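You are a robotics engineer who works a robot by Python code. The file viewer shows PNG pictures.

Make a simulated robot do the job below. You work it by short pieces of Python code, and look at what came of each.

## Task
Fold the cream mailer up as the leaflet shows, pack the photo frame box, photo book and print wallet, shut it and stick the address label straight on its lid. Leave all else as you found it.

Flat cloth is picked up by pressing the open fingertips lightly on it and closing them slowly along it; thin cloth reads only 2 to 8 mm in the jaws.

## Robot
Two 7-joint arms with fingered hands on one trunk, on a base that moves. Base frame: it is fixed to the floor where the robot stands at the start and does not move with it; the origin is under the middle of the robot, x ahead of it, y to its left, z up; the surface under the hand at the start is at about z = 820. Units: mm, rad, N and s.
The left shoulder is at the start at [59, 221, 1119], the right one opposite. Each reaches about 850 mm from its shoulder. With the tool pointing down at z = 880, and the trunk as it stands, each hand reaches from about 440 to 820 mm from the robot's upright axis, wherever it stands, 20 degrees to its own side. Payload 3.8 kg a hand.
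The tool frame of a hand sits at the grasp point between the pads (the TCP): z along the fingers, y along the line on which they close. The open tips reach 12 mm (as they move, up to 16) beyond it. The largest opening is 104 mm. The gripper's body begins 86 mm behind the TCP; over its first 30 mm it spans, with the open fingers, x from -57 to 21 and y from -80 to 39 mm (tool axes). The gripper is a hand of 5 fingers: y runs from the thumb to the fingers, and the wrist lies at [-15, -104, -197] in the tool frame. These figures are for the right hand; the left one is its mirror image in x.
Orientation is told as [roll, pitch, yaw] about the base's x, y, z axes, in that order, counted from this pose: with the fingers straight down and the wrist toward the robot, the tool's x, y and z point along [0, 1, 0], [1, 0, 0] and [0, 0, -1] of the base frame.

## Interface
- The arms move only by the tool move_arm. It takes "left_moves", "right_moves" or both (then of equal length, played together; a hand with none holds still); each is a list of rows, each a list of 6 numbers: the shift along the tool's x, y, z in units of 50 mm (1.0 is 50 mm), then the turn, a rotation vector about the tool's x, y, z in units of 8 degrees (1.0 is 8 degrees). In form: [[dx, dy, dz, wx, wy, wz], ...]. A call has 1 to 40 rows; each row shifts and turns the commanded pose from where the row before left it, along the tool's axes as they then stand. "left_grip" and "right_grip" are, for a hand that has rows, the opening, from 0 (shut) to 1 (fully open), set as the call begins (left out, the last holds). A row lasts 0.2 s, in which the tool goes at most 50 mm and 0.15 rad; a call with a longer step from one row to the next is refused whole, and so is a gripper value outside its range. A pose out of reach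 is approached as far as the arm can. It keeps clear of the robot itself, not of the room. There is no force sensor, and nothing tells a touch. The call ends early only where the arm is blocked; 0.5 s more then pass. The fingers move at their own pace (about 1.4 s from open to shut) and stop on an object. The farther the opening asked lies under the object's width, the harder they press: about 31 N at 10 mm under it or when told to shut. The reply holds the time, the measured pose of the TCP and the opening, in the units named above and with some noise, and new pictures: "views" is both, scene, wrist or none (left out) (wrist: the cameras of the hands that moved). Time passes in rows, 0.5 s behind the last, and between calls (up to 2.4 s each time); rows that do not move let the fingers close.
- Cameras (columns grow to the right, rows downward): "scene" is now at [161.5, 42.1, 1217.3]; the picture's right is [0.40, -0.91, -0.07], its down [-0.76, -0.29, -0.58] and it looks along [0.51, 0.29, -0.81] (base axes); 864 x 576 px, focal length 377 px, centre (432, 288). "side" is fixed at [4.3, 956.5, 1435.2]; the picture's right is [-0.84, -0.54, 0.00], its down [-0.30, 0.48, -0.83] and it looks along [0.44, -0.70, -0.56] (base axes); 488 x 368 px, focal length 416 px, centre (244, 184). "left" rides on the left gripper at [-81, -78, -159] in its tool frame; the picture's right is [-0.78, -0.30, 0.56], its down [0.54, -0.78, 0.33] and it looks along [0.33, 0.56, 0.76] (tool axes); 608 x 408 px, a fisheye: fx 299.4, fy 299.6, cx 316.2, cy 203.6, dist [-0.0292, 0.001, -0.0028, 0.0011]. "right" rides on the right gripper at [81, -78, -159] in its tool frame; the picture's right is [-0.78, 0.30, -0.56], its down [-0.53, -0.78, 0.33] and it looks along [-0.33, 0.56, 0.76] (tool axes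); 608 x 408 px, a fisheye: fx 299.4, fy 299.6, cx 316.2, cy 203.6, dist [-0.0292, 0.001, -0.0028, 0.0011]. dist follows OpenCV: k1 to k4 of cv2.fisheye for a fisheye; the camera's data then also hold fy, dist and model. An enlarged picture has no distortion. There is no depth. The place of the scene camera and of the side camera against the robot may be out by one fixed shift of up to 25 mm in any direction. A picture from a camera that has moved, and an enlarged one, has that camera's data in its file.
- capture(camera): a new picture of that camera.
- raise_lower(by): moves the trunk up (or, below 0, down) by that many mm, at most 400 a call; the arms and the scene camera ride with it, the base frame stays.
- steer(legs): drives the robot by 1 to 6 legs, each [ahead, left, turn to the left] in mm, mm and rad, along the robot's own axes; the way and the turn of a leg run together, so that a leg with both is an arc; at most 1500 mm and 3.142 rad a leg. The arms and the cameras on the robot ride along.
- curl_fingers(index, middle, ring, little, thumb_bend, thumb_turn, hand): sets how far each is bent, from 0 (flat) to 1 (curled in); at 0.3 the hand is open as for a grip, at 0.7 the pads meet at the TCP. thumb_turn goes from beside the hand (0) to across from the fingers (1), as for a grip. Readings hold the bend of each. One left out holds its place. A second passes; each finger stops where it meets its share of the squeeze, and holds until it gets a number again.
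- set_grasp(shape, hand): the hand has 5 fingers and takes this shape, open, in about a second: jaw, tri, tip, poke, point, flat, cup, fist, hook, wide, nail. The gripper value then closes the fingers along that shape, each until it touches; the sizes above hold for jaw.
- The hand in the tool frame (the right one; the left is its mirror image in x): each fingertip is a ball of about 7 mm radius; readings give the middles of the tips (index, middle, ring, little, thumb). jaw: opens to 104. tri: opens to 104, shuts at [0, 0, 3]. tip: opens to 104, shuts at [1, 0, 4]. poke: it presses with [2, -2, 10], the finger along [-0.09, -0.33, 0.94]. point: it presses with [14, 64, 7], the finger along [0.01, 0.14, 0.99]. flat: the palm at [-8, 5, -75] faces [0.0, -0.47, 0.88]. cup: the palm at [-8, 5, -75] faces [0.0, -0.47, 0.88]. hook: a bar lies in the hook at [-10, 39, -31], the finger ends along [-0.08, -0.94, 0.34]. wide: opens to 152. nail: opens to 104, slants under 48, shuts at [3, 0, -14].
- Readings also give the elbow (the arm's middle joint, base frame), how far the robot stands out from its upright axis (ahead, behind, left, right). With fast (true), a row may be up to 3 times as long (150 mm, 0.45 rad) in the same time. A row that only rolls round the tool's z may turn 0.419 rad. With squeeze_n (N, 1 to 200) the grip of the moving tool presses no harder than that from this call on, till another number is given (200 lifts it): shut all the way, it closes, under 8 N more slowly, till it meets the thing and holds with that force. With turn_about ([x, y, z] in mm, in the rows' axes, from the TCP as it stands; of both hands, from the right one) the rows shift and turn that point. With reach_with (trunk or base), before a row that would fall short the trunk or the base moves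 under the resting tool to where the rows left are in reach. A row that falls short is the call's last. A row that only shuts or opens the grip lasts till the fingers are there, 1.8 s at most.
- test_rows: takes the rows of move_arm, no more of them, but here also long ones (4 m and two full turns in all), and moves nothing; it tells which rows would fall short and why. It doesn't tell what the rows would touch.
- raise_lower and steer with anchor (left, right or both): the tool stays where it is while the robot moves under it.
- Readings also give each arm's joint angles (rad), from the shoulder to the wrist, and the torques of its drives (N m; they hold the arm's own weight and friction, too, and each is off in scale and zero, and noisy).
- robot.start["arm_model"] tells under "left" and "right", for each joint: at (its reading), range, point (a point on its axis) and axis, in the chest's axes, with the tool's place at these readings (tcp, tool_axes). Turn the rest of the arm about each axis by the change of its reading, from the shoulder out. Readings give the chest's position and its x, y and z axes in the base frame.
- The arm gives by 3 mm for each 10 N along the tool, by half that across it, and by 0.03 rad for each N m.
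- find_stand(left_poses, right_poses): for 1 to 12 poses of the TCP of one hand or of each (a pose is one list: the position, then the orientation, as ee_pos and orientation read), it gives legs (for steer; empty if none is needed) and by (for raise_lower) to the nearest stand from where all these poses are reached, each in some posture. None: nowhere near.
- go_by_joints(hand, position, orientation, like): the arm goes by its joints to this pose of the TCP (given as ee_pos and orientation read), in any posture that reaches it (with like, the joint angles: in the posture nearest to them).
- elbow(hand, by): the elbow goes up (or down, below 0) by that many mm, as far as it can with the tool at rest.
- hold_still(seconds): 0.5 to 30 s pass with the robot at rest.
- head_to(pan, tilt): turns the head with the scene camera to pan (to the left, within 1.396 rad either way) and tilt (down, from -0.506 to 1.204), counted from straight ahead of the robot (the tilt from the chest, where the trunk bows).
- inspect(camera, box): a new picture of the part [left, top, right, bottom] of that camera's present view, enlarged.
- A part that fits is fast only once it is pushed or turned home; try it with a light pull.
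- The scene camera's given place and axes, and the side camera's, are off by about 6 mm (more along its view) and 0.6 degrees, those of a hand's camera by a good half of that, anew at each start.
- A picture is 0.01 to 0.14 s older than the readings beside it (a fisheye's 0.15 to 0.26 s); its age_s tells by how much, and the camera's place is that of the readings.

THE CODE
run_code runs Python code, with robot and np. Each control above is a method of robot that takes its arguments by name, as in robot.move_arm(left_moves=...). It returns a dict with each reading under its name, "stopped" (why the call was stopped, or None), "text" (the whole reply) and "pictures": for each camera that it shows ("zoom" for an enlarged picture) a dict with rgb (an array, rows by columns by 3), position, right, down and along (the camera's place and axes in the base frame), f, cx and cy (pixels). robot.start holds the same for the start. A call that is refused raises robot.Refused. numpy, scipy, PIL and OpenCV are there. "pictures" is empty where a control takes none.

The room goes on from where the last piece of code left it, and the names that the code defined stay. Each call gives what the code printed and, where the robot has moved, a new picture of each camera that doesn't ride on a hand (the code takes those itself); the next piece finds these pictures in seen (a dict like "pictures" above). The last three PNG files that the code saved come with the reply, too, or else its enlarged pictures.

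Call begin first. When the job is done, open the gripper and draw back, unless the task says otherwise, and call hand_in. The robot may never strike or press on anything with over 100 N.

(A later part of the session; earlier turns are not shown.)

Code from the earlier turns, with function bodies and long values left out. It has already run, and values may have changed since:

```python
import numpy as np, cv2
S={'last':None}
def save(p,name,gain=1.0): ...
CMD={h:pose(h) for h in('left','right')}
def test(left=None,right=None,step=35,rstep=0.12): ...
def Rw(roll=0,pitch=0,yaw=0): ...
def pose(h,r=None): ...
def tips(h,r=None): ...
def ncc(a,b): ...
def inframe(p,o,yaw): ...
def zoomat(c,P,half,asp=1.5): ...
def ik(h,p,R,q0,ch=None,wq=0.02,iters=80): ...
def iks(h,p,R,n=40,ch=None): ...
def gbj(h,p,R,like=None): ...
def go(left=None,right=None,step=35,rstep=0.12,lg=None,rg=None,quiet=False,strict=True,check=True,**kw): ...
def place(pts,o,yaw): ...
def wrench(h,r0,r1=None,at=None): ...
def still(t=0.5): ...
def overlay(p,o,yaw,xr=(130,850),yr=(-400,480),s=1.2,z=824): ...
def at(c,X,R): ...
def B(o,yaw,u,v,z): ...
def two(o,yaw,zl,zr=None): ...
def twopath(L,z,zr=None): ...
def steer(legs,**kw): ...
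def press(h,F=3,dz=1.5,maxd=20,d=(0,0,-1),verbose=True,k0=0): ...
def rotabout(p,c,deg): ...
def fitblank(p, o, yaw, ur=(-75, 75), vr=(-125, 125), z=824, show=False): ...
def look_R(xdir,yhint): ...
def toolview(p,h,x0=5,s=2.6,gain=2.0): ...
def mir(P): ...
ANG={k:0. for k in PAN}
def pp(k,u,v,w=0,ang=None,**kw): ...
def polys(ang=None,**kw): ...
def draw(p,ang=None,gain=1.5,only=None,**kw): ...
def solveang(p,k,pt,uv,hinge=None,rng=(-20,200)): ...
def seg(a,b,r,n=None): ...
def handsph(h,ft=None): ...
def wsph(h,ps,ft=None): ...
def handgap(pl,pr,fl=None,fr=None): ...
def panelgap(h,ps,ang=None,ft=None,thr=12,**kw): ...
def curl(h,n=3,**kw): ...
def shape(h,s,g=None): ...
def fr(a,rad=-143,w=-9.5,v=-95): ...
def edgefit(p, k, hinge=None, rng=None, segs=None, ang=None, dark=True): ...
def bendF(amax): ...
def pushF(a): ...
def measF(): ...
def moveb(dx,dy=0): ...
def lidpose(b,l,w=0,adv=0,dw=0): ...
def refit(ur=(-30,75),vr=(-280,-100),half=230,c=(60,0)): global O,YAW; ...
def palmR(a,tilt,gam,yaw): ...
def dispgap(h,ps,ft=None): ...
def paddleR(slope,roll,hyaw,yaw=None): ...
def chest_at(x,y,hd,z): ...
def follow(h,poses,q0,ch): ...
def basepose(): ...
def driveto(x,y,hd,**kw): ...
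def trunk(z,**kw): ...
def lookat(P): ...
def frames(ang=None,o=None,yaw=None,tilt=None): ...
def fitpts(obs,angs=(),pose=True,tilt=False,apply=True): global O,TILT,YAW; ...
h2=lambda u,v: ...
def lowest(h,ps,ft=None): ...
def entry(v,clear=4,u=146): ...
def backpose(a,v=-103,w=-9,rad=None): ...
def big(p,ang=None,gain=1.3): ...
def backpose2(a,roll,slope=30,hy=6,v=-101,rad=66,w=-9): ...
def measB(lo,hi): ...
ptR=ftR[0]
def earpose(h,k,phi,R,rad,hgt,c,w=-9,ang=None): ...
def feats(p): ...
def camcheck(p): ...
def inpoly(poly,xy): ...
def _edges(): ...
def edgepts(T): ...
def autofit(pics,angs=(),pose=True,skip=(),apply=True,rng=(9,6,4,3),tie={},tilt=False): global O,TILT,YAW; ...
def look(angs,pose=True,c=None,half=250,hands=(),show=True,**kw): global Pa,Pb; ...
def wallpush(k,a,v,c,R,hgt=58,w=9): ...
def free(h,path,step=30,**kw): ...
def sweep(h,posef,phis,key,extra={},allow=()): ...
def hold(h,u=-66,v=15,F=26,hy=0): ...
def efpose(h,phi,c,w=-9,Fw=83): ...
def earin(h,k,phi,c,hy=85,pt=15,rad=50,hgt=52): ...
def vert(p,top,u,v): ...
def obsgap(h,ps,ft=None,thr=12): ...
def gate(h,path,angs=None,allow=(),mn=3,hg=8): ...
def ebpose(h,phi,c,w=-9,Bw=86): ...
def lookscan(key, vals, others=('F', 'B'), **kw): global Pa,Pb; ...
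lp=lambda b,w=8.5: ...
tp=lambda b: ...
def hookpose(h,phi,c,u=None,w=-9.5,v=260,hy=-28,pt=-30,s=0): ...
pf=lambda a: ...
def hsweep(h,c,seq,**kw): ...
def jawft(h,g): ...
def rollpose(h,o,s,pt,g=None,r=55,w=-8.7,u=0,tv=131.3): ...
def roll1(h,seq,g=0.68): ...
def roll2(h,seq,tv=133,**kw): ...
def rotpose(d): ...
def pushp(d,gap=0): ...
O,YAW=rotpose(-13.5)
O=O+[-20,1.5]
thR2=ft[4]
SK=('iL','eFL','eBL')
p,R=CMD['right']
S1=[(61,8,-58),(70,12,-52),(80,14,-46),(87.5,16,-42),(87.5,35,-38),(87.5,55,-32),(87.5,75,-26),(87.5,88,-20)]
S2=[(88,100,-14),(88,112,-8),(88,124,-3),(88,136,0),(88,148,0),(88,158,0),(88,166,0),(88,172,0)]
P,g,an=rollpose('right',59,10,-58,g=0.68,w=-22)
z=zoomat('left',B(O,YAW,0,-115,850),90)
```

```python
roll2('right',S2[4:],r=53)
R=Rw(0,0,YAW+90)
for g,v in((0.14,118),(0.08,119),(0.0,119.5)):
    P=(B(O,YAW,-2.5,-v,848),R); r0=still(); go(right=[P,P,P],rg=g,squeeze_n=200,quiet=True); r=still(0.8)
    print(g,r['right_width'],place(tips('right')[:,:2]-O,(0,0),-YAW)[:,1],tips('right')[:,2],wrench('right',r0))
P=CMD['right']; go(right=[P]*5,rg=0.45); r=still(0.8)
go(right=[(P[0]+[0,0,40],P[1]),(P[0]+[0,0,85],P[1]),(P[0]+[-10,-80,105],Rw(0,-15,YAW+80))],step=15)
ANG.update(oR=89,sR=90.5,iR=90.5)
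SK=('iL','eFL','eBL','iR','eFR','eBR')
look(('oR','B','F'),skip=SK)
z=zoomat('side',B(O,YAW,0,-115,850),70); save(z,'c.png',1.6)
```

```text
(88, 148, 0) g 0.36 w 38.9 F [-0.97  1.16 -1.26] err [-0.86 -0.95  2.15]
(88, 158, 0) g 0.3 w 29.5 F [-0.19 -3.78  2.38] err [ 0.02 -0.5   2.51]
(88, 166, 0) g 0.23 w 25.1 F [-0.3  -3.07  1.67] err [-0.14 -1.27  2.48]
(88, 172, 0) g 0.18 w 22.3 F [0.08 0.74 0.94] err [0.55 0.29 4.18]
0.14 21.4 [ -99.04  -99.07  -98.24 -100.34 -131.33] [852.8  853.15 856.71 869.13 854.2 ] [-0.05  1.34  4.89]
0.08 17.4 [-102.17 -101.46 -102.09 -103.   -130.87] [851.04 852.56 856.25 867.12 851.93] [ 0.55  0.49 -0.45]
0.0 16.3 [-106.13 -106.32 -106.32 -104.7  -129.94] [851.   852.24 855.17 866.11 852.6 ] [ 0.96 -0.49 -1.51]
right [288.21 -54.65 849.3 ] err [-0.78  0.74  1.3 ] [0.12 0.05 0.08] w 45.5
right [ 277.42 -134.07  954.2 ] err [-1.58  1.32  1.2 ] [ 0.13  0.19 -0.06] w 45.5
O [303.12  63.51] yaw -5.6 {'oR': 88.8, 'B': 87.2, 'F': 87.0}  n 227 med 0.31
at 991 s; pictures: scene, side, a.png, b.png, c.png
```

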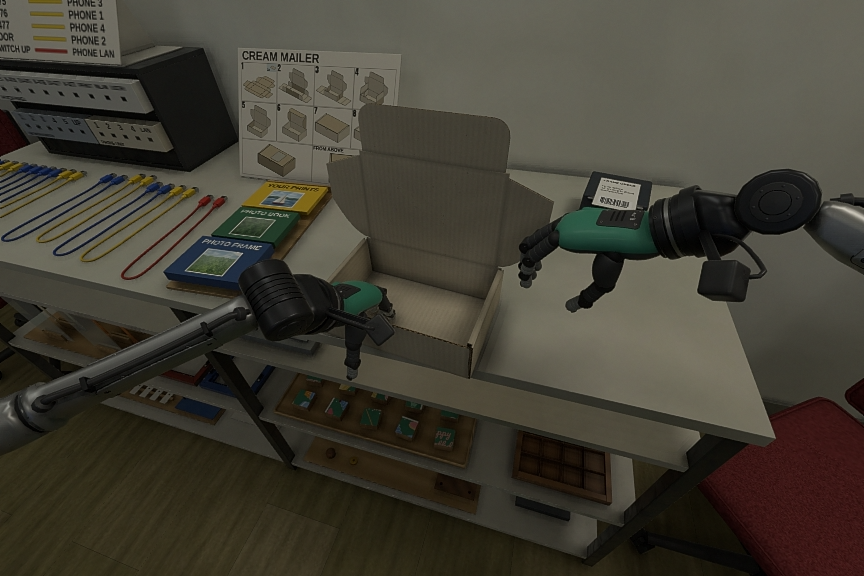

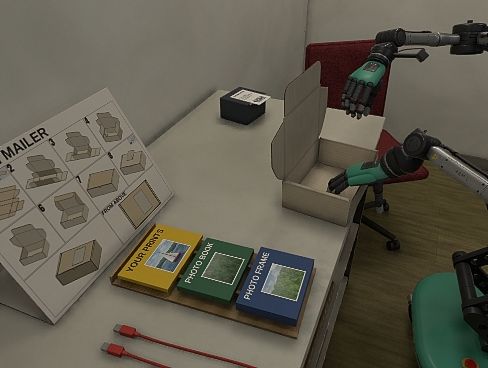

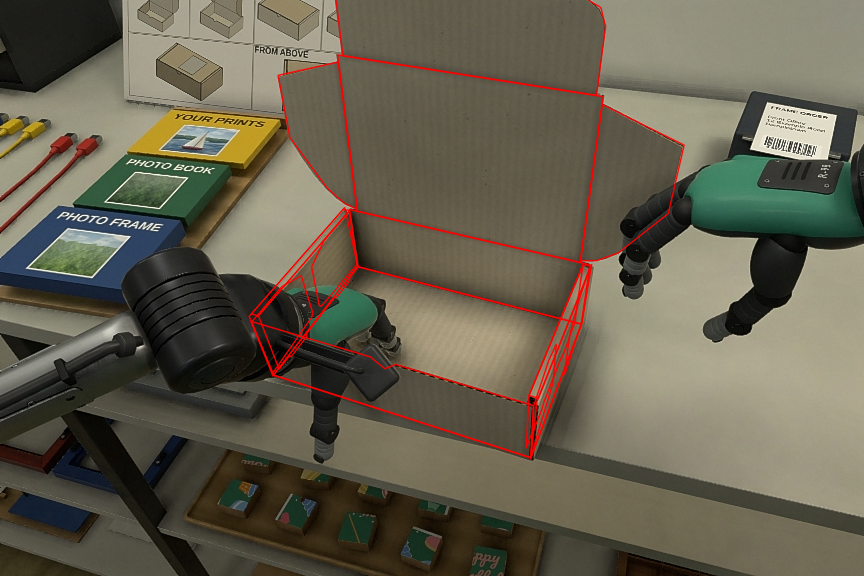

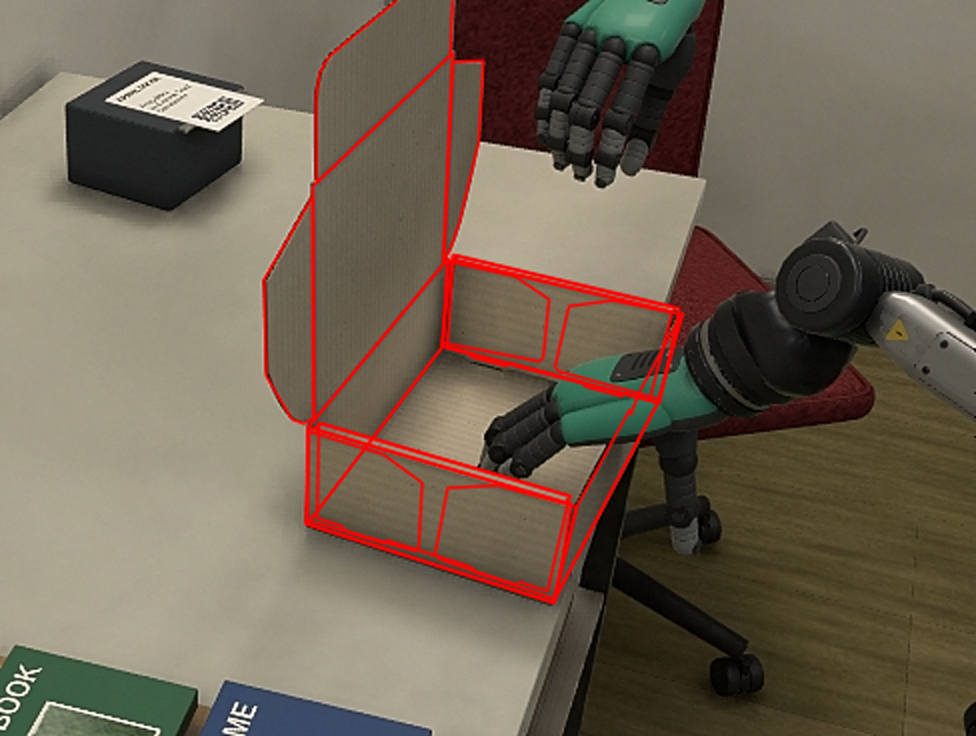

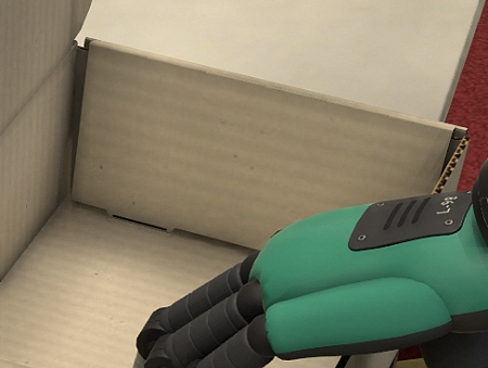

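```python
pl=pose('left')[0]; Rl=CMD['left'][1]
go(left=(pl+[0,0,12],Rl),step=6)
free('left',[(B(O,YAW,-75,35,930),Rl),(B(O,YAW,-20,90,945),Rw(0,0,YAW-25))])
z1=zoomat('side',B(O,YAW,0,-115,835),55); save(cv2.resize(z1['rgb'],None,fx=2,fy=2,interpolation=cv2.INTER_CUBIC),'a.png',1.6)
z2=zoomat('left',B(O,YAW,10,-115,835),75); save(z2,'b.png',1.6)
z3=zoomat('right',B(O,YAW,10,115,835),75); save(z3,'c.png',1.6)
print(z2['position'],z3['position'])
```

```text
left [232.34 102.77 844.  ] err [-0.61 -0.61  0.3 ] [-0.17  0.02 -0.27] w 103.1
left [290.24 156.35 944.9 ] err [-1.77  1.32 -0.1 ] [-0.17  0.17 -0.05] w 102.5
[ 184.54  128.23 1101.92] [ 167.89 -227.35 1084.47]
at 995 s; pictures: scene, side, a.png, b.png, c.png
```

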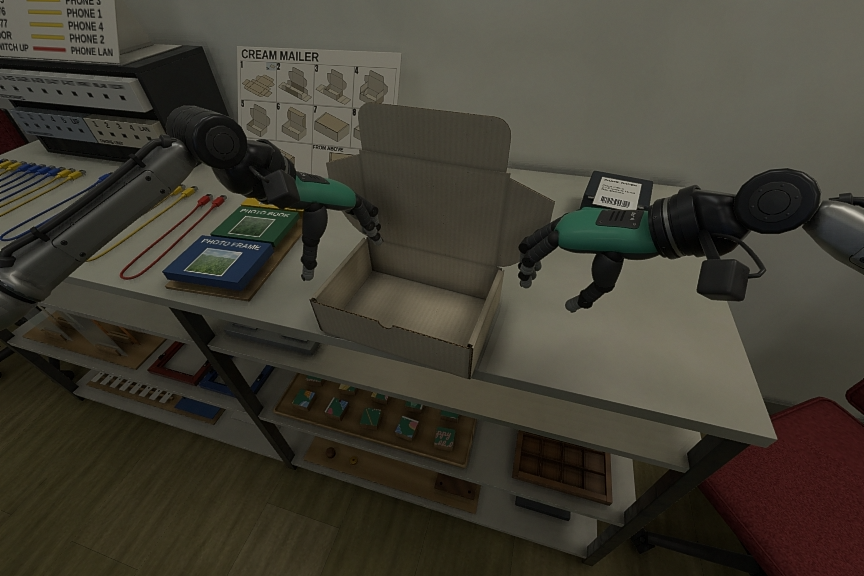

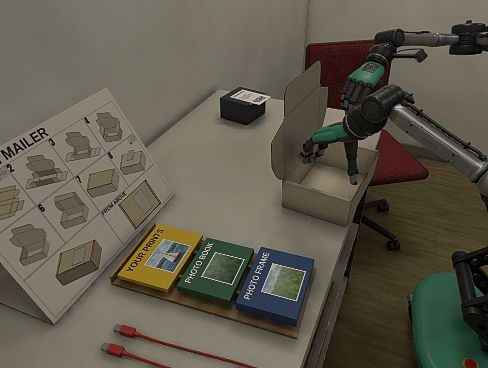

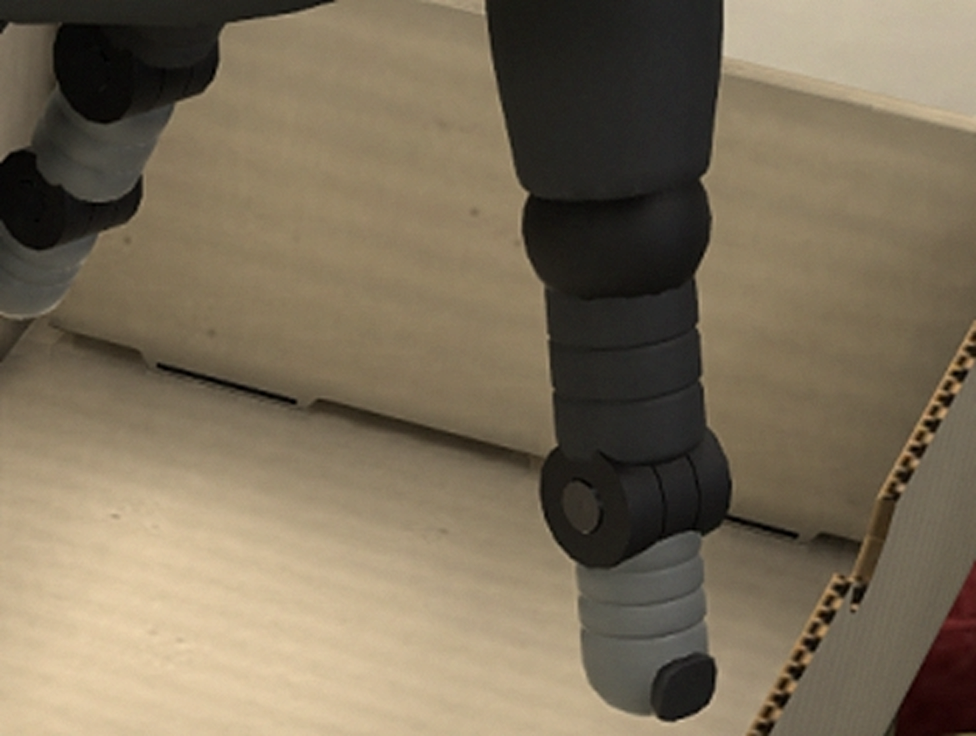

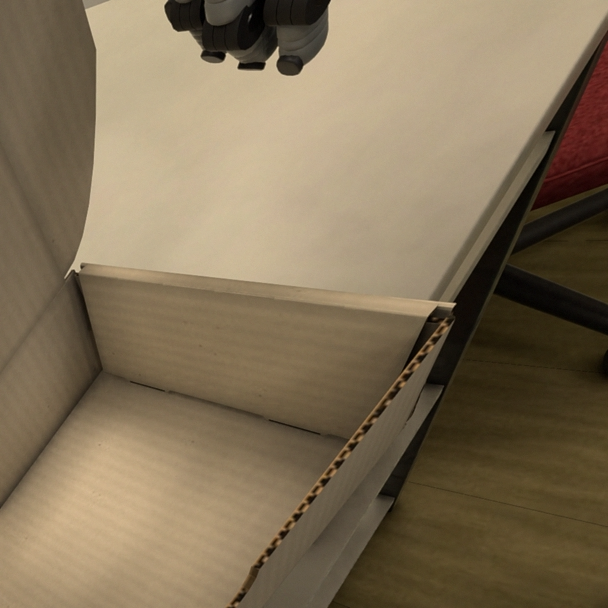

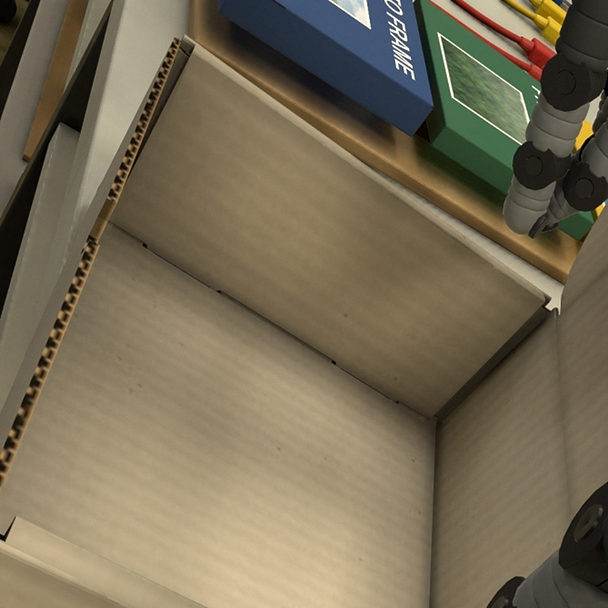

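```python
p,R=CMD['left']; free('left',[(B(O,YAW,-90,100,950),Rw(0,0,YAW-25))])
look(('B','F'),skip=SK,show=False)
R=Rw(0,0,YAW+90); P=(B(O,YAW,-2.5,-118.5,837.5),R)
print(panelgap('right',P,ft=jawft('right',0.1),thr=15))
free('right',[(P[0]+[0,0,100],R),(P[0]+[0,0,30],R),P],step=15)
r0=still(); go(right=[P]*6,rg=0.0,squeeze_n=200,quiet=True); r=still(1.5)
print(r['right_width'],place(tips('right')[:,:2]-O,(0,0),-YAW)[:,1],tips('right')[:,2],wrench('right',r0))
z1=zoomat('side',B(O,YAW,0,-115,835),55); save(cv2.resize(z1['rgb'],None,fx=2,fy=2,interpolation=cv2.INTER_CUBIC),'a.png',1.6)
```

```text
left [221.71 173.29 950.5 ] err [-1.6   1.47  0.5 ] [-0.1   0.06 -0.05] w 102.5
O [302.63  63.33] yaw -5.6 {'B': 87.0, 'F': 87.3}  n 285 med 0.41
{'base': (1.8, [6, 12, 4]), 'eFR': (1.9, [6, 12, 4]), 'eBR': (1.7, [0, -14, 3]), 'oR': (0.9, [0, -14, 3]), 'sR': (9.4, [-45, 21, -67]), 'iR': (-0.6, [-11, 12, 4]), 'table': 5.1}
gate 12 {'base': (2.6, [6, 30, 3])} 148
Traceback (most recent call last):
  File "code132", line 6, in <module>
    free('right',[(P[0]+[0,0,100],R),(P[0]+[0,0,30],R),P],step=15)
    ~~~~^^^^^^^^^^^^^^^^^^^^^^^^^^^^^^^^^^^^^^^^^^^^^^^^^^^^^^^^^^
  File "code74", line 12, in free
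    d=dense({h:aslist(path)},15,0.1)[h]; gate(h,d,**kw); return go(**{h:aslist(path)},step=step)
                                         ~~~~^^^^^^^^^^
  File "code87", line 18, in gate
    if bad: raise Stop('clearance')
            ^^^^^^^^^^^^^^^^^^^^^^^
Stop: clearance
at 997 s; pictures: scene, side, 1551_zoom.png, 1553_zoom.png
```

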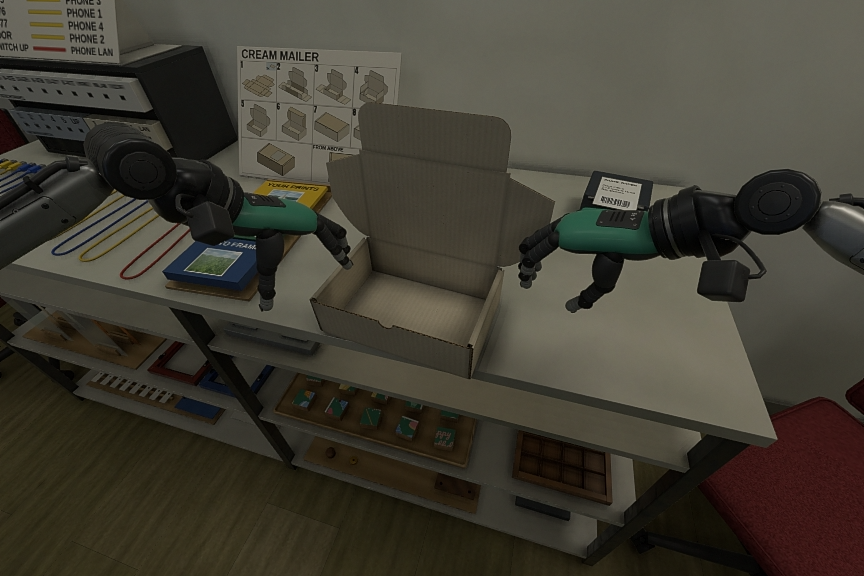

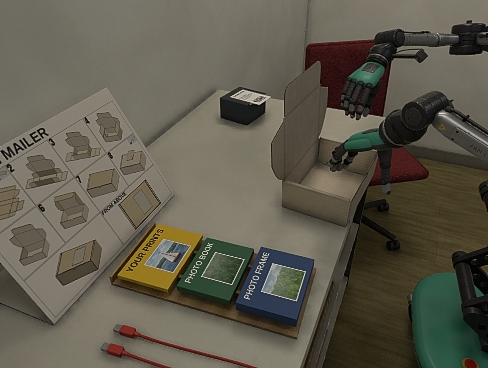

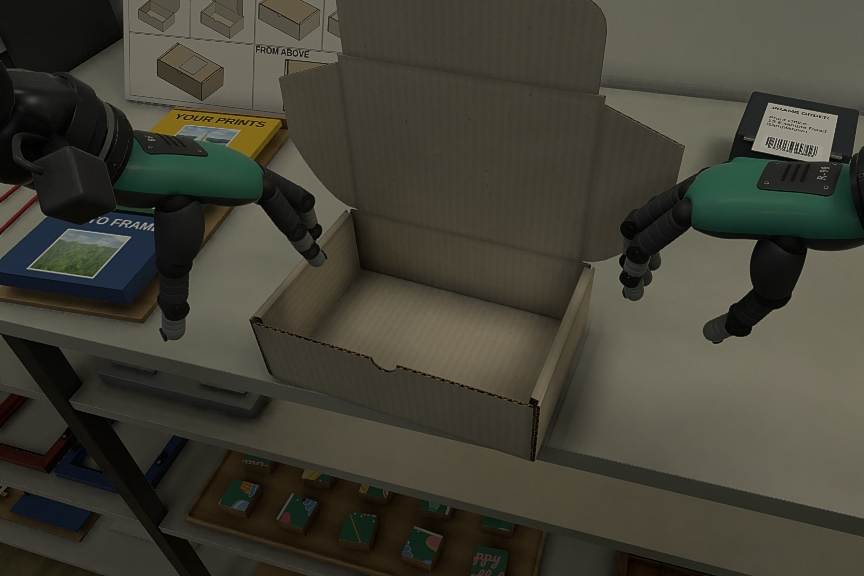

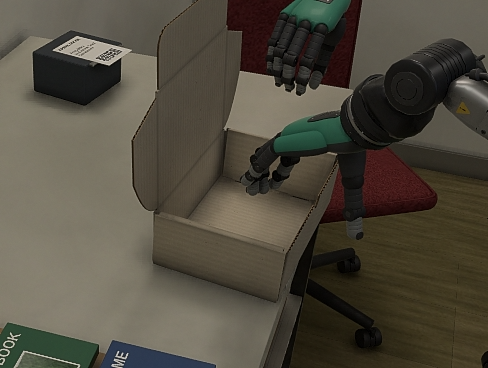

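```python
free('left',[(np.array([200,215,985.]),Rw(0,0,YAW-25))])
P=(B(O,YAW,-2.5,-118.5,839),R)
free('right',[(P[0]+[0,0,100],R),(P[0]+[0,0,30],R),P],step=15)
r0=still(); go(right=[P]*6,rg=0.0,squeeze_n=200,quiet=True); r=still(1.5)
print(r['right_width'],place(tips('right')[:,:2]-O,(0,0),-YAW)[:,1],tips('right')[:,2],wrench('right',r0))
go(right=[P]*5,rg=0.45); go(right=[(P[0]+[0,0,40],R),(P[0]+[0,0,95],R)],step=15)
z1=zoomat('side',B(O,YAW,0,-115,835),55); save(cv2.resize(z1['rgb'],None,fx=2,fy=2,interpolation=cv2.INTER_CUBIC),'a.png',1.6)
```

```text
left [199.55 216.76 987.8 ] err [-0.45  1.76  2.8 ] [-0.21 -0.01 -0.06] w 102.5
right [288.78 -56.06 841.2 ] err [ 0.18 -1.7   2.2 ] [-0.03  0.23 -0.01] w 45.5
9.5 [-108.49 -110.69 -112.59 -112.98 -127.09] [838.12 839.22 841.93 854.03 839.81] [-0.06  0.42 -0.75]
right [288.88 -56.08 841.2 ] err [ 0.28 -1.72  2.2 ] [-0.02  0.35 -0.01] w 45.1
right [287.92 -52.77 936.5 ] err [-0.67  1.59  2.5 ] [-0.03  0.23 -0.01] w 45.1
at 1011 s; pictures: scene, side, a.png
```

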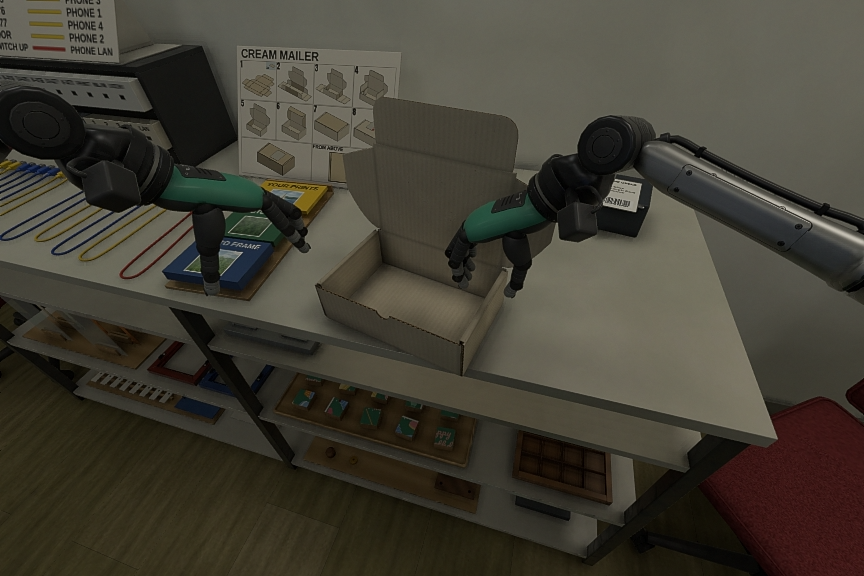

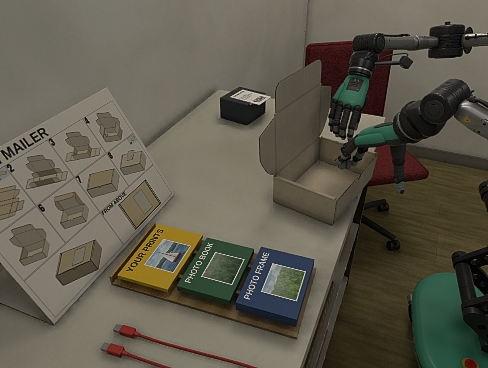

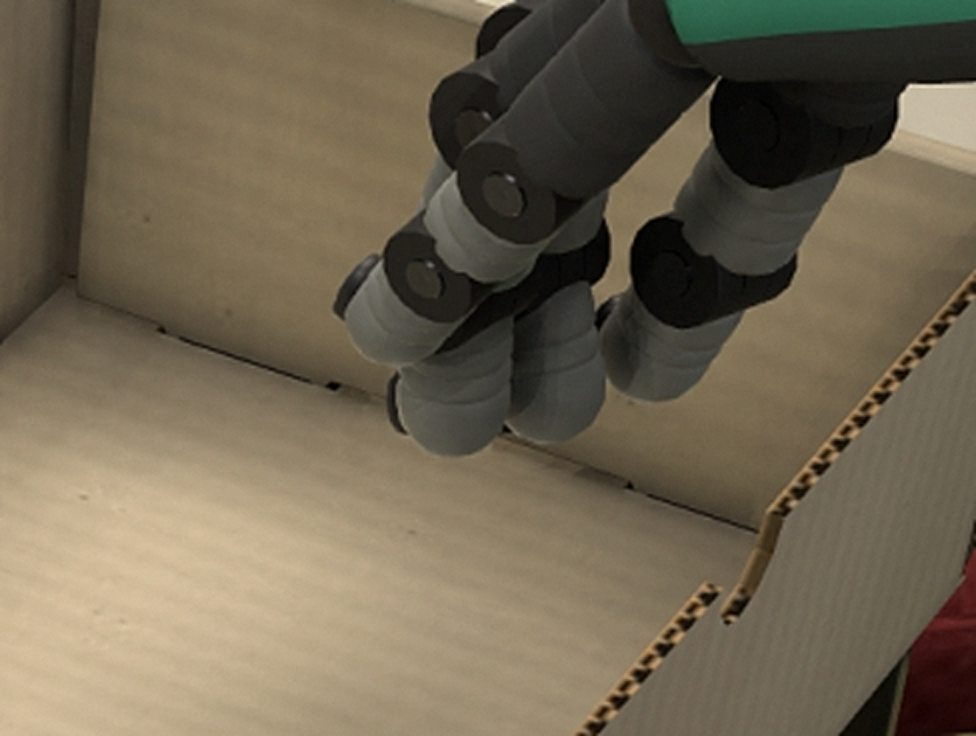

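```python
free('right',[(np.array([270,-150,960.]),Rw(0,-15,70))])
piv=B(O,YAW,-2.5,-119,0)[:2]; O=piv+place(O-piv,(0,0),-8); YAW-=8
look(('B','F'),skip=SK,rng=(14,9,6,4,3))
go(right=[CMD['right']]*4,rg=0.0,quiet=True)
R=Rw(0,0,YAW+90)
ft=np.array(S['last']['right_fingertips']); c=(ft[0]+ft[1])/2; print(ft)
P=at(c,B(O,YAW,0,-118.5,912),R)
free('right',[(P[0]+[0,0,30],R),P],step=15)
print(place(tips('right')[:,:2]-O,(0,0),-YAW),tips('right')[:,2])
```

```text
right [ 268.63 -148.59  959.7 ] err [-1.37  1.41 -0.3 ] [ 0.01 -0.   -0.04] w 45.1
O [315.94  64.1 ] yaw -12.1 {'B': 86.9, 'F': 87.5}  n 291 med 0.32
[[  6.9   7.1   3.8]
 [-10.8   1.    2.8]
 [-26.9   4.4   0.1]
 [-42.1   5.9 -12.3]
 [  0.4   1.7   1.1]]
right [286.32 -54.42 916.  ] err [-1.95  0.88  0.7 ] [-0.34  0.07 -0.11] w 0.1
[[ -12.22 -115.01]
 [   4.26 -121.13]
 [  22.87 -117.75]
 [  38.07 -116.21]
 [  -6.03 -120.  ]] [911.86 913.29 915.87 928.26 914.99]
at 1017 s; pictures: scene, side, a.png, b.png
```

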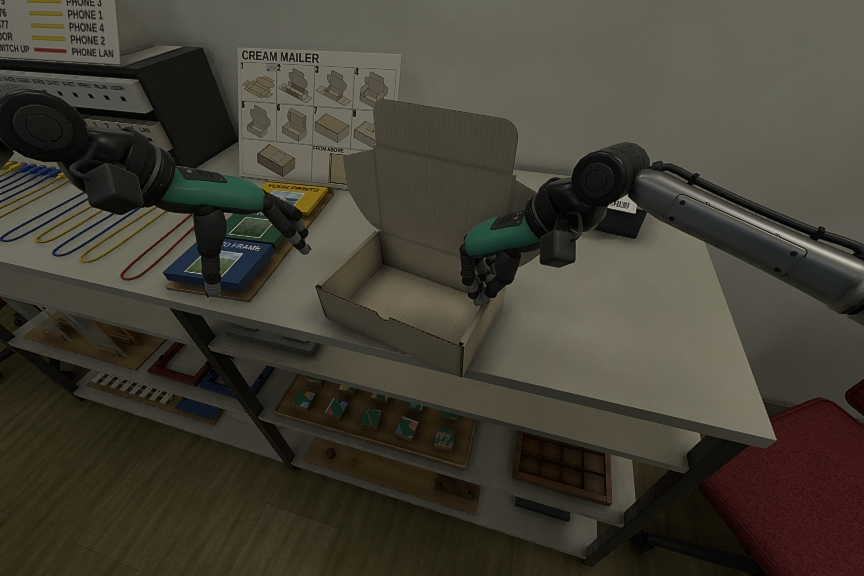

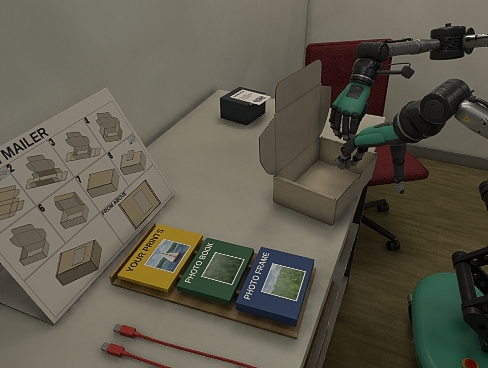

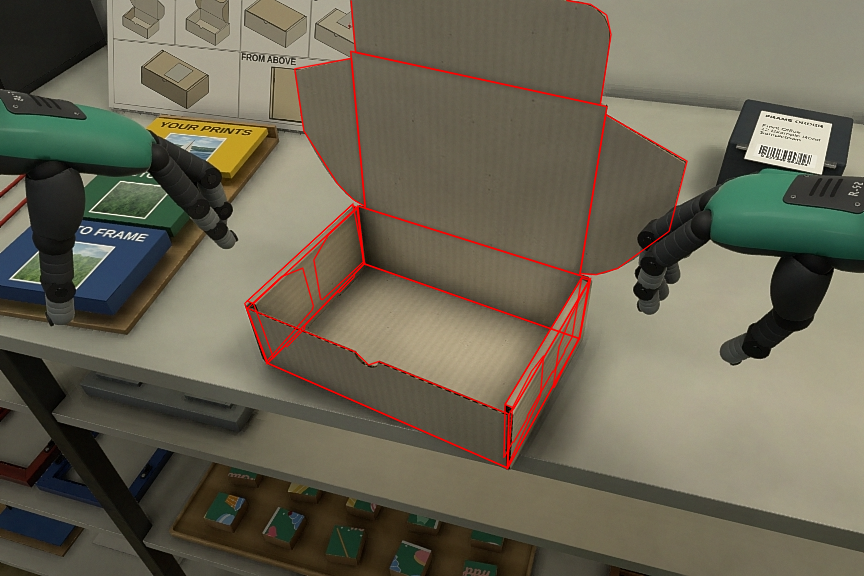

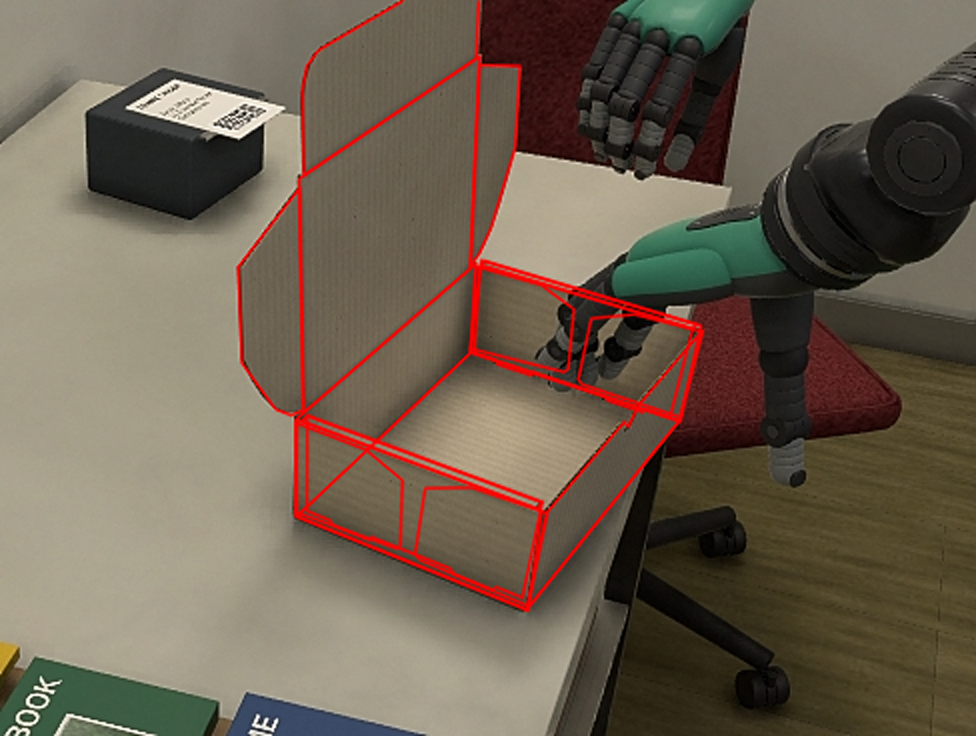

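```python
press('right',12,dz=1.5,maxd=16)
go(right=(P[0]+[0,0,30],R),step=8)
free('right',[(np.array([250,-150,960.]),Rw(0,-15,70))])
free('left',[(B(O,YAW,-10,215,960),Rw(0,-15,YAW-70))])
z2=zoomat('left',B(O,YAW,10,-115,835),75); save(z2,'b.png',1.6)
z3=zoomat('right',B(O,YAW,10,115,835),75); save(z3,'c.png',1.6)
z1=zoomat('side',B(O,YAW,0,-115,835),55); save(cv2.resize(z1['rgb'],None,fx=2,fy=2,interpolation=cv2.INTER_CUBIC),'a.png',1.6)
```

```text
right 1.5 tip [281.38 -46.64 909.97] F [-0.09 -0.76  0.6 ]
right 3.0 tip [280.17 -46.03 908.37] F [-0.29 -1.25  0.9 ]
right 4.5 tip [280.04 -46.21 905.97] F [ 0.36 -0.46  0.06]
right 6.0 tip [280.65 -45.6  906.07] F [-0.16 -1.37  1.09]
right 7.5 tip [282.06 -46.25 904.67] F [-0.19 -1.16  0.87]
right 9.0 tip [280.75 -45.62 903.77] F [-0.45 -0.77  2.15]
right 10.5 tip [280.77 -45.52 903.66] F [-1.31 -2.09  4.14]
right 12.0 tip [280.57 -45.67 903.46] F [1.05 0.5  6.04]
right 13.5 tip [280.62 -45.37 903.34] F [-1.17 -2.18  9.23]
right 15.0 tip [280.54 -45.25 903.25] F [ 1.06 -1.66  9.71]
right [286.43 -56.17 947.3 ] err [-1.84 -0.86  2.  ] [-0.17  0.04 -0.17] w 0.1
right [ 249.7  -150.72  961.9 ] err [-0.3  -0.72  1.9 ] [-0.12 -0.19  0.13] w 0.1
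left hand would fall short: row 7, 8 (row 7: the arm is stretched; short by 6.0 mm and 0.035 rad; the last pose is in reach with the trunk moved by -200.0 mm; with reach_with the robot looks for a place from which the rows are in reach)
left 
Traceback (most recent call last):
  File "code135", line 5, in <module>
    free('left',[(B(O,YAW,-10,215,960),Rw(0,-15,YAW-70))])
    ~~~~^^^^^^^^^^^^^^^^^^^^^^^^^^^^^^^^^^^^^^^^^^^^^^^^^^
  File "code74", line 12, in free
    d=dense({h:aslist(path)},15,0.1)[h]; gate(h,d,**kw); return go(**{h:aslist(path)},step=step)
                                                                ~~^^^^^^^^^^^^^^^^^^^^^^^^^^^^^^
  File "code18", line 10, in go
    if 'every row is in reach' not in t: print(t.split('fingertips')[0][:600]); raise Stop('not in reach (nothing moved in this chunk)')
                                                                                ^^^^^^^^^^^^^^^^^^^^^^^^^^^^^^^^^^^^^^^^^^^^^^^^^^^^^^^^
Stop: not in reach (nothing moved in this chunk)
at 1025 s; pictures: scene, side
```

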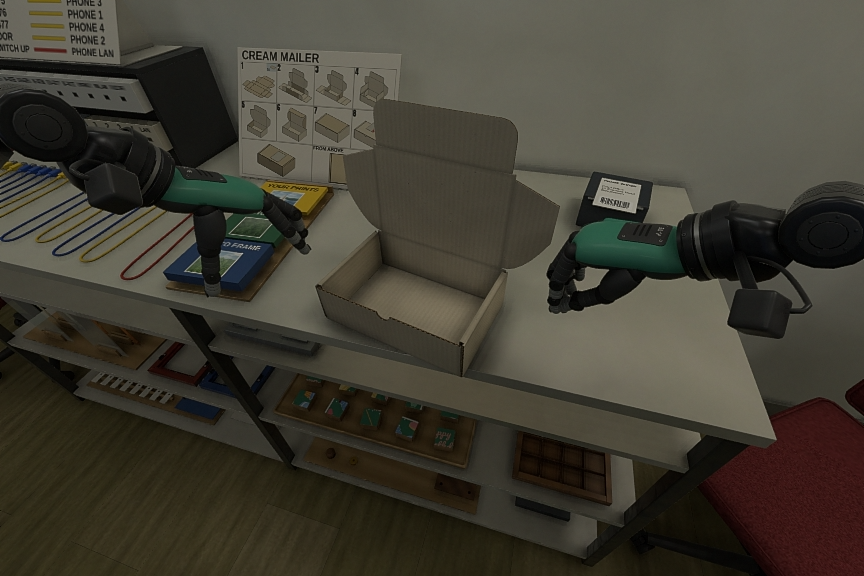

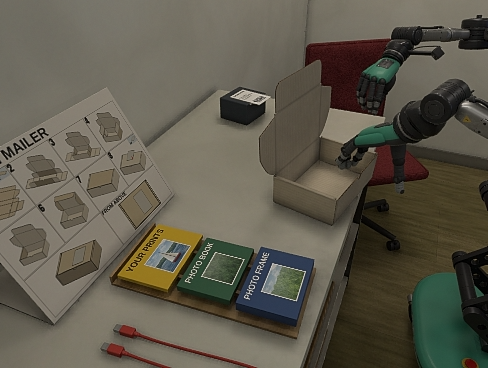

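```python
driveto(-225,110,-5)
lookat(B(O,YAW,0,0,870))
free('right',[(B(O,YAW,-20,-190,955),Rw(0,-15,YAW+75))])
free('left',[(B(O,YAW,-20,190,955),Rw(0,-15,YAW-75))])
look(('B','F'),skip=SK,show=False)
z2=zoomat('left',B(O,YAW,10,-115,835),65); save(z2,'b.png',1.6)
z3=zoomat('right',B(O,YAW,10,115,835),65); save(z3,'c.png',1.6)
z1=zoomat('side',B(O,YAW,0,-115,835),55); save(cv2.resize(z1['rgb'],None,fx=2,fy=2,interpolation=cv2.INTER_CUBIC),'a.png',1.6)
```

```text
base [-225.09  103.78] -4.6982539200727516 None
right [ 256.55 -117.9   954.8 ] err [ 0.11 -0.45 -0.2 ] [ 0.04  0.04 -0.05] w 0.1
left [336.12 254.   955.1 ] err [-0.22 -0.06  0.1 ] [-0.26  0.32  0.13] w 102.5
O [316.37  64.19] yaw -12.1 {'B': 86.9, 'F': 87.5}  n 236 med 0.25
at 1032 s; pictures: scene, side, b.png, c.png, a.png
```

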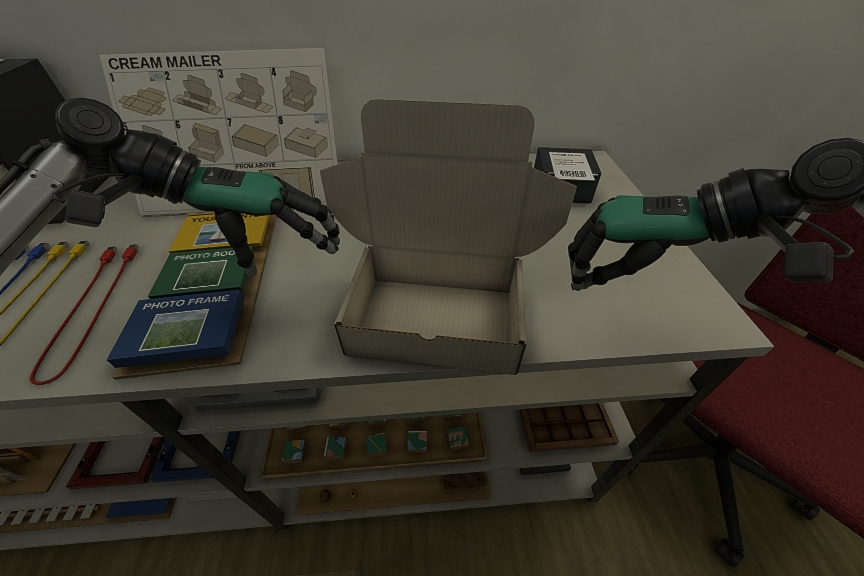

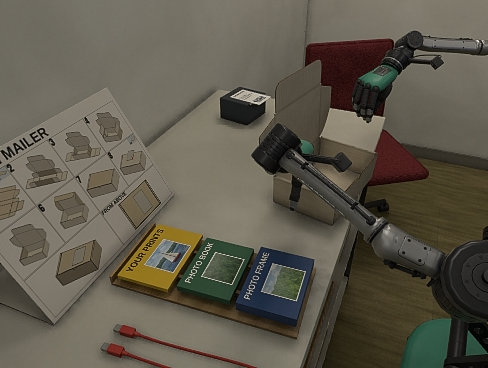

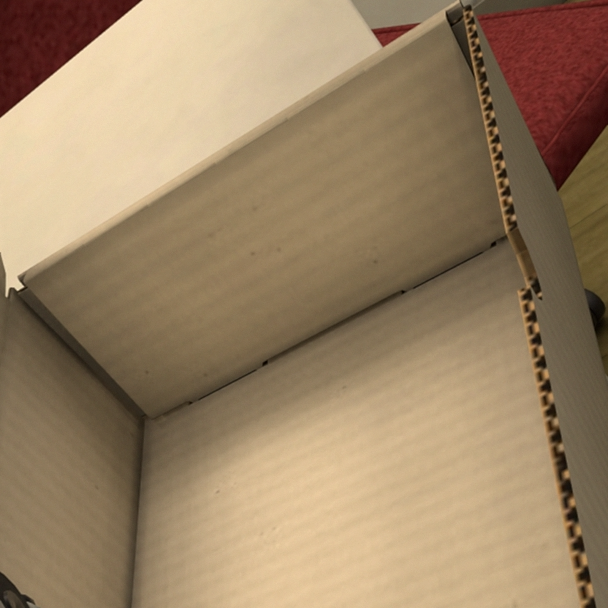

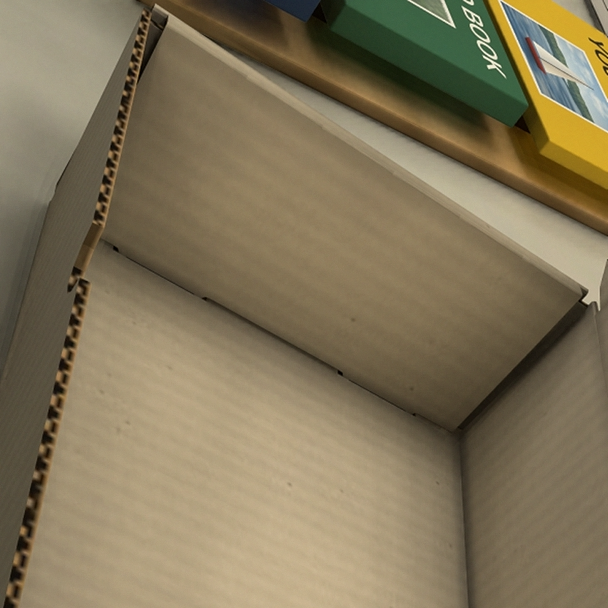

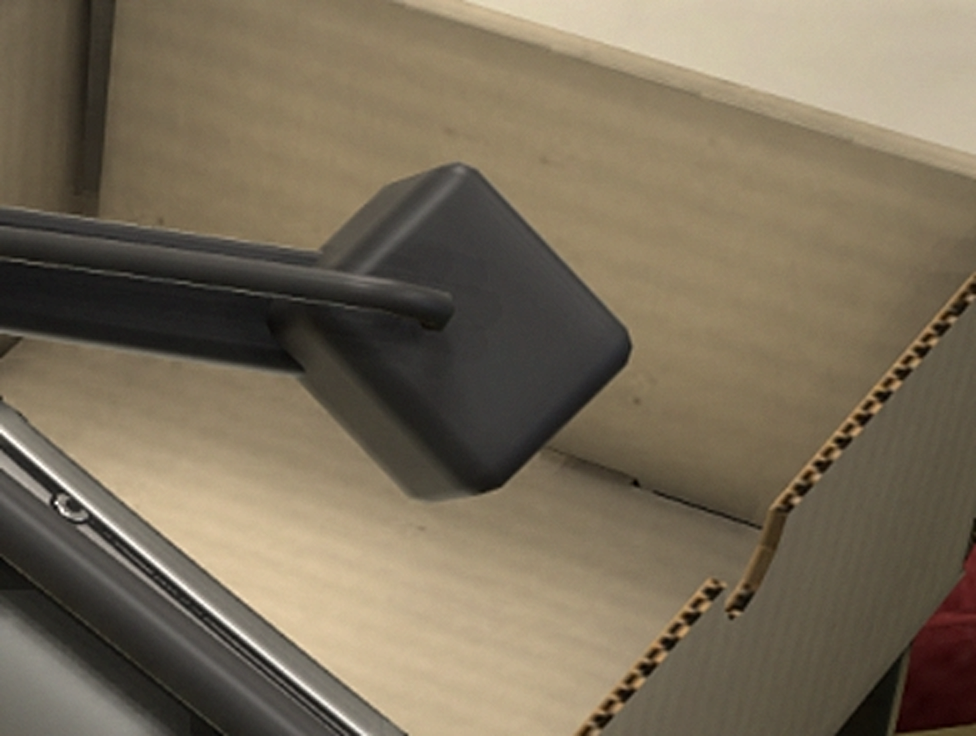

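```python
ft=shape('right','point'); 
Rp=Rw(0,-25,20); X0=B(O,YAW,-89,-100,842)
pz=lambda d:at(ptR,X0+[d,0,0],Rp)
free('right',[(pz(-25)[0]+[10,-30,110],Rw(0,-15,40)),(pz(-25)[0]+[0,0,50],Rp),pz(-25),pz(-8)])
print(lowest('right',pz(45)),panelgap('right',pz(42),o=O+[20,0],yaw=0))
go(right=pz(40),step=4); go(right=pz(15),step=10)
free('right',[(pz(0)[0]+[0,-60,110],Rw(0,-15,35))])
O=O+[20,-2]; YAW=-1
look(('B','F'),skip=SK,rng=(16,12,9,6,4,3))
```

```text
right point [0.28, 1.0, 1.0, 1.0, 0.98, 0.87] [[14.2, 62.8, -0.1], [-10.7, -6.7, -57.6], [-25.1, -9.6, -62.9], [-37.1, -10.1, -67.9], [17.0, 30.2, -26.9]]
right hand would fall short: row 6, 7, 8, 9 (row 6: joint 4 at its end (1 is at the shoulder); short by 13.0 mm and 0.07 rad; another posture of the arm reaches the last pose; with reach_with the robot looks for a place from which the rows are in reach)
right 
Traceback (most recent call last):
  File "code137", line 5, in <module>
    free('right',[(pz(-25)[0]+[10,-30,110],Rw(0,-15,40)),(pz(-25)[0]+[0,0,50],Rp),pz(-25),pz(-8)])
    ~~~~^^^^^^^^^^^^^^^^^^^^^^^^^^^^^^^^^^^^^^^^^^^^^^^^^^^^^^^^^^^^^^^^^^^^^^^^^^^^^^^^^^^^^^^^^^
  File "code74", line 12, in free
    d=dense({h:aslist(path)},15,0.1)[h]; gate(h,d,**kw); return go(**{h:aslist(path)},step=step)
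                                                                ~~^^^^^^^^^^^^^^^^^^^^^^^^^^^^^^
  File "code18", line 10, in go
    if 'every row is in reach' not in t: print(t.split('fingertips')[0][:600]); raise Stop('not in reach (nothing moved in this chunk)')
                                                                                ^^^^^^^^^^^^^^^^^^^^^^^^^^^^^^^^^^^^^^^^^^^^^^^^^^^^^^^^
Stop: not in reach (nothing moved in this chunk)
at 1034 s; pictures: scene, side
```

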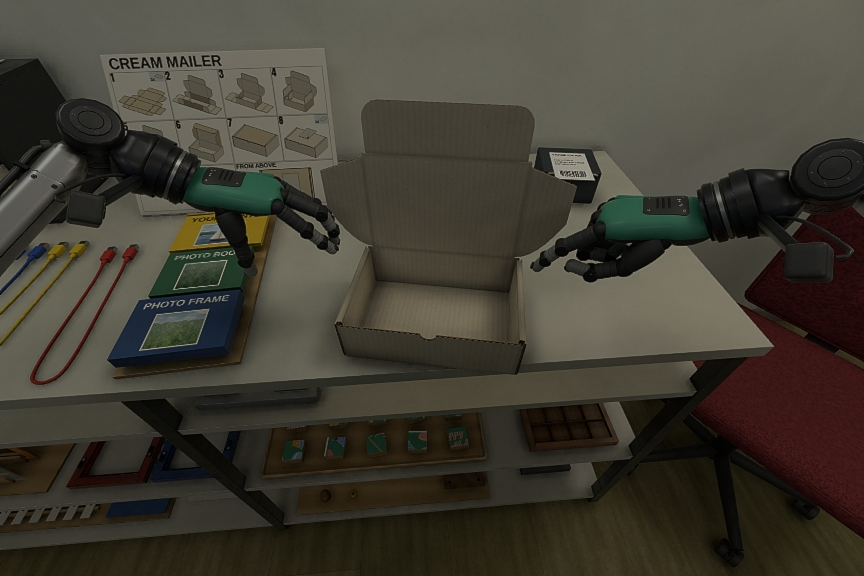

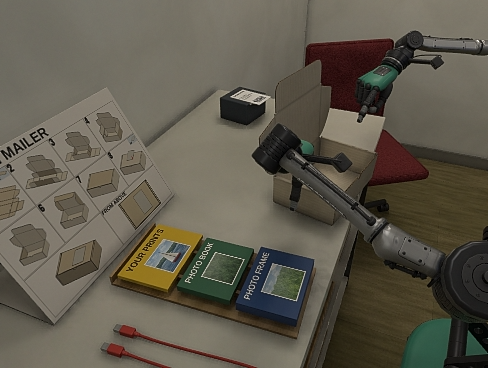

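```python
Rp=Rw(0,-18,50)
pz=lambda d:at(ptR,X0+[d,0,0],Rp)
print(panelgap('right',pz(42),o=O+[20,0],yaw=0),panelgap('right',pz(0)))
free('right',[(pz(-18)[0]+[15,-30,110],Rw(0,-15,60)),(pz(-18)[0]+[0,0,60],Rp),pz(-18),pz(-8)])
go(right=pz(40),step=4); go(right=pz(15),step=10)
free('right',[(pz(10)[0]+[10,-60,115],Rw(0,-15,55))])
O=O+[20,-2]; YAW=-1
look(('B','F'),skip=SK,rng=(16,12,9,6,4,3))
```

```text
{'F': (-1.9, [14, 63, 0])} {'F': (0.9, [13, 64, -16]), 'eFR': (4.5, [12, 58, -42]), 'oR': (6.3, [12, 58, -42]), 'iR': (8.7, [13, 61, -29])}
right [171.16 -69.76 819.6 ] err [-0.77  0.66 -3.07] [-0.03  0.24  0.3 ] w 0.1
right [219.24 -71.62 822.  ] err [-0.69 -1.2  -0.67] [-0.03  0.24  0.3 ] w 0.1
right [193.37 -71.65 822.3 ] err [-1.57 -1.22 -0.37] [-0.01  0.01  0.31] w 0.1
gate 0 {'F': (-8.1, [12, 58, -42]), 'eFR': (-9.7, [12, 58, -42]), 'oR': (-8.1, [12, 58, -42]), 'sR': (-4.9, [12, 58, -42]), 'iR': (-7.6, [13, 61, -29])} 253
gate 1 {'F': (-3.0, [13, 61, -29]), 'eFR': (-8.8, [13, 61, -29]), 'oR': (-7.4, [12, 59, -35]), 'sR': (-7.4, [12, 59, -35]), 'iR': (-8.2, [13, 62, -23])} 254
gate 2 {'F': (0.9, [13, 64, -16]), 'eFR': (-8.4, [13, 64, -16]), 'oR': (-6.9, [13, 64, -16]), 'sR': (-7.1, [13, 64, -16]), 'iR': (-8.3, [14, 63, 0])} 256
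gate 3 {'eFR': (-7.0, [14, 63, 0]), 'oR': (-8.9, [14, 63, 0]), 'sR': (-6.2, [14, 63, -8]), 'iR': (-2.2, [14, 63, 0])} 258
gate 4 {'oR': (0.1, [14, 63, 0]), 'sR': (0.1, [14, 63, 0])} 261
Traceback (most recent call last):
  File "code138", line 7, in <module>
    free('right',[(pz(10)[0]+[10,-60,115],Rw(0,-15,55))])
    ~~~~^^^^^^^^^^^^^^^^^^^^^^^^^^^^^^^^^^^^^^^^^^^^^^^^^
  File "code74", line 12, in free
    d=dense({h:aslist(path)},15,0.1)[h]; gate(h,d,**kw); return go(**{h:aslist(path)},step=step)
                                         ~~~~^^^^^^^^^^
  File "code87", line 18, in gate
    if bad: raise Stop('clearance')
            ^^^^^^^^^^^^^^^^^^^^^^^
Stop: clearance
at 1041 s; pictures: scene, side
```

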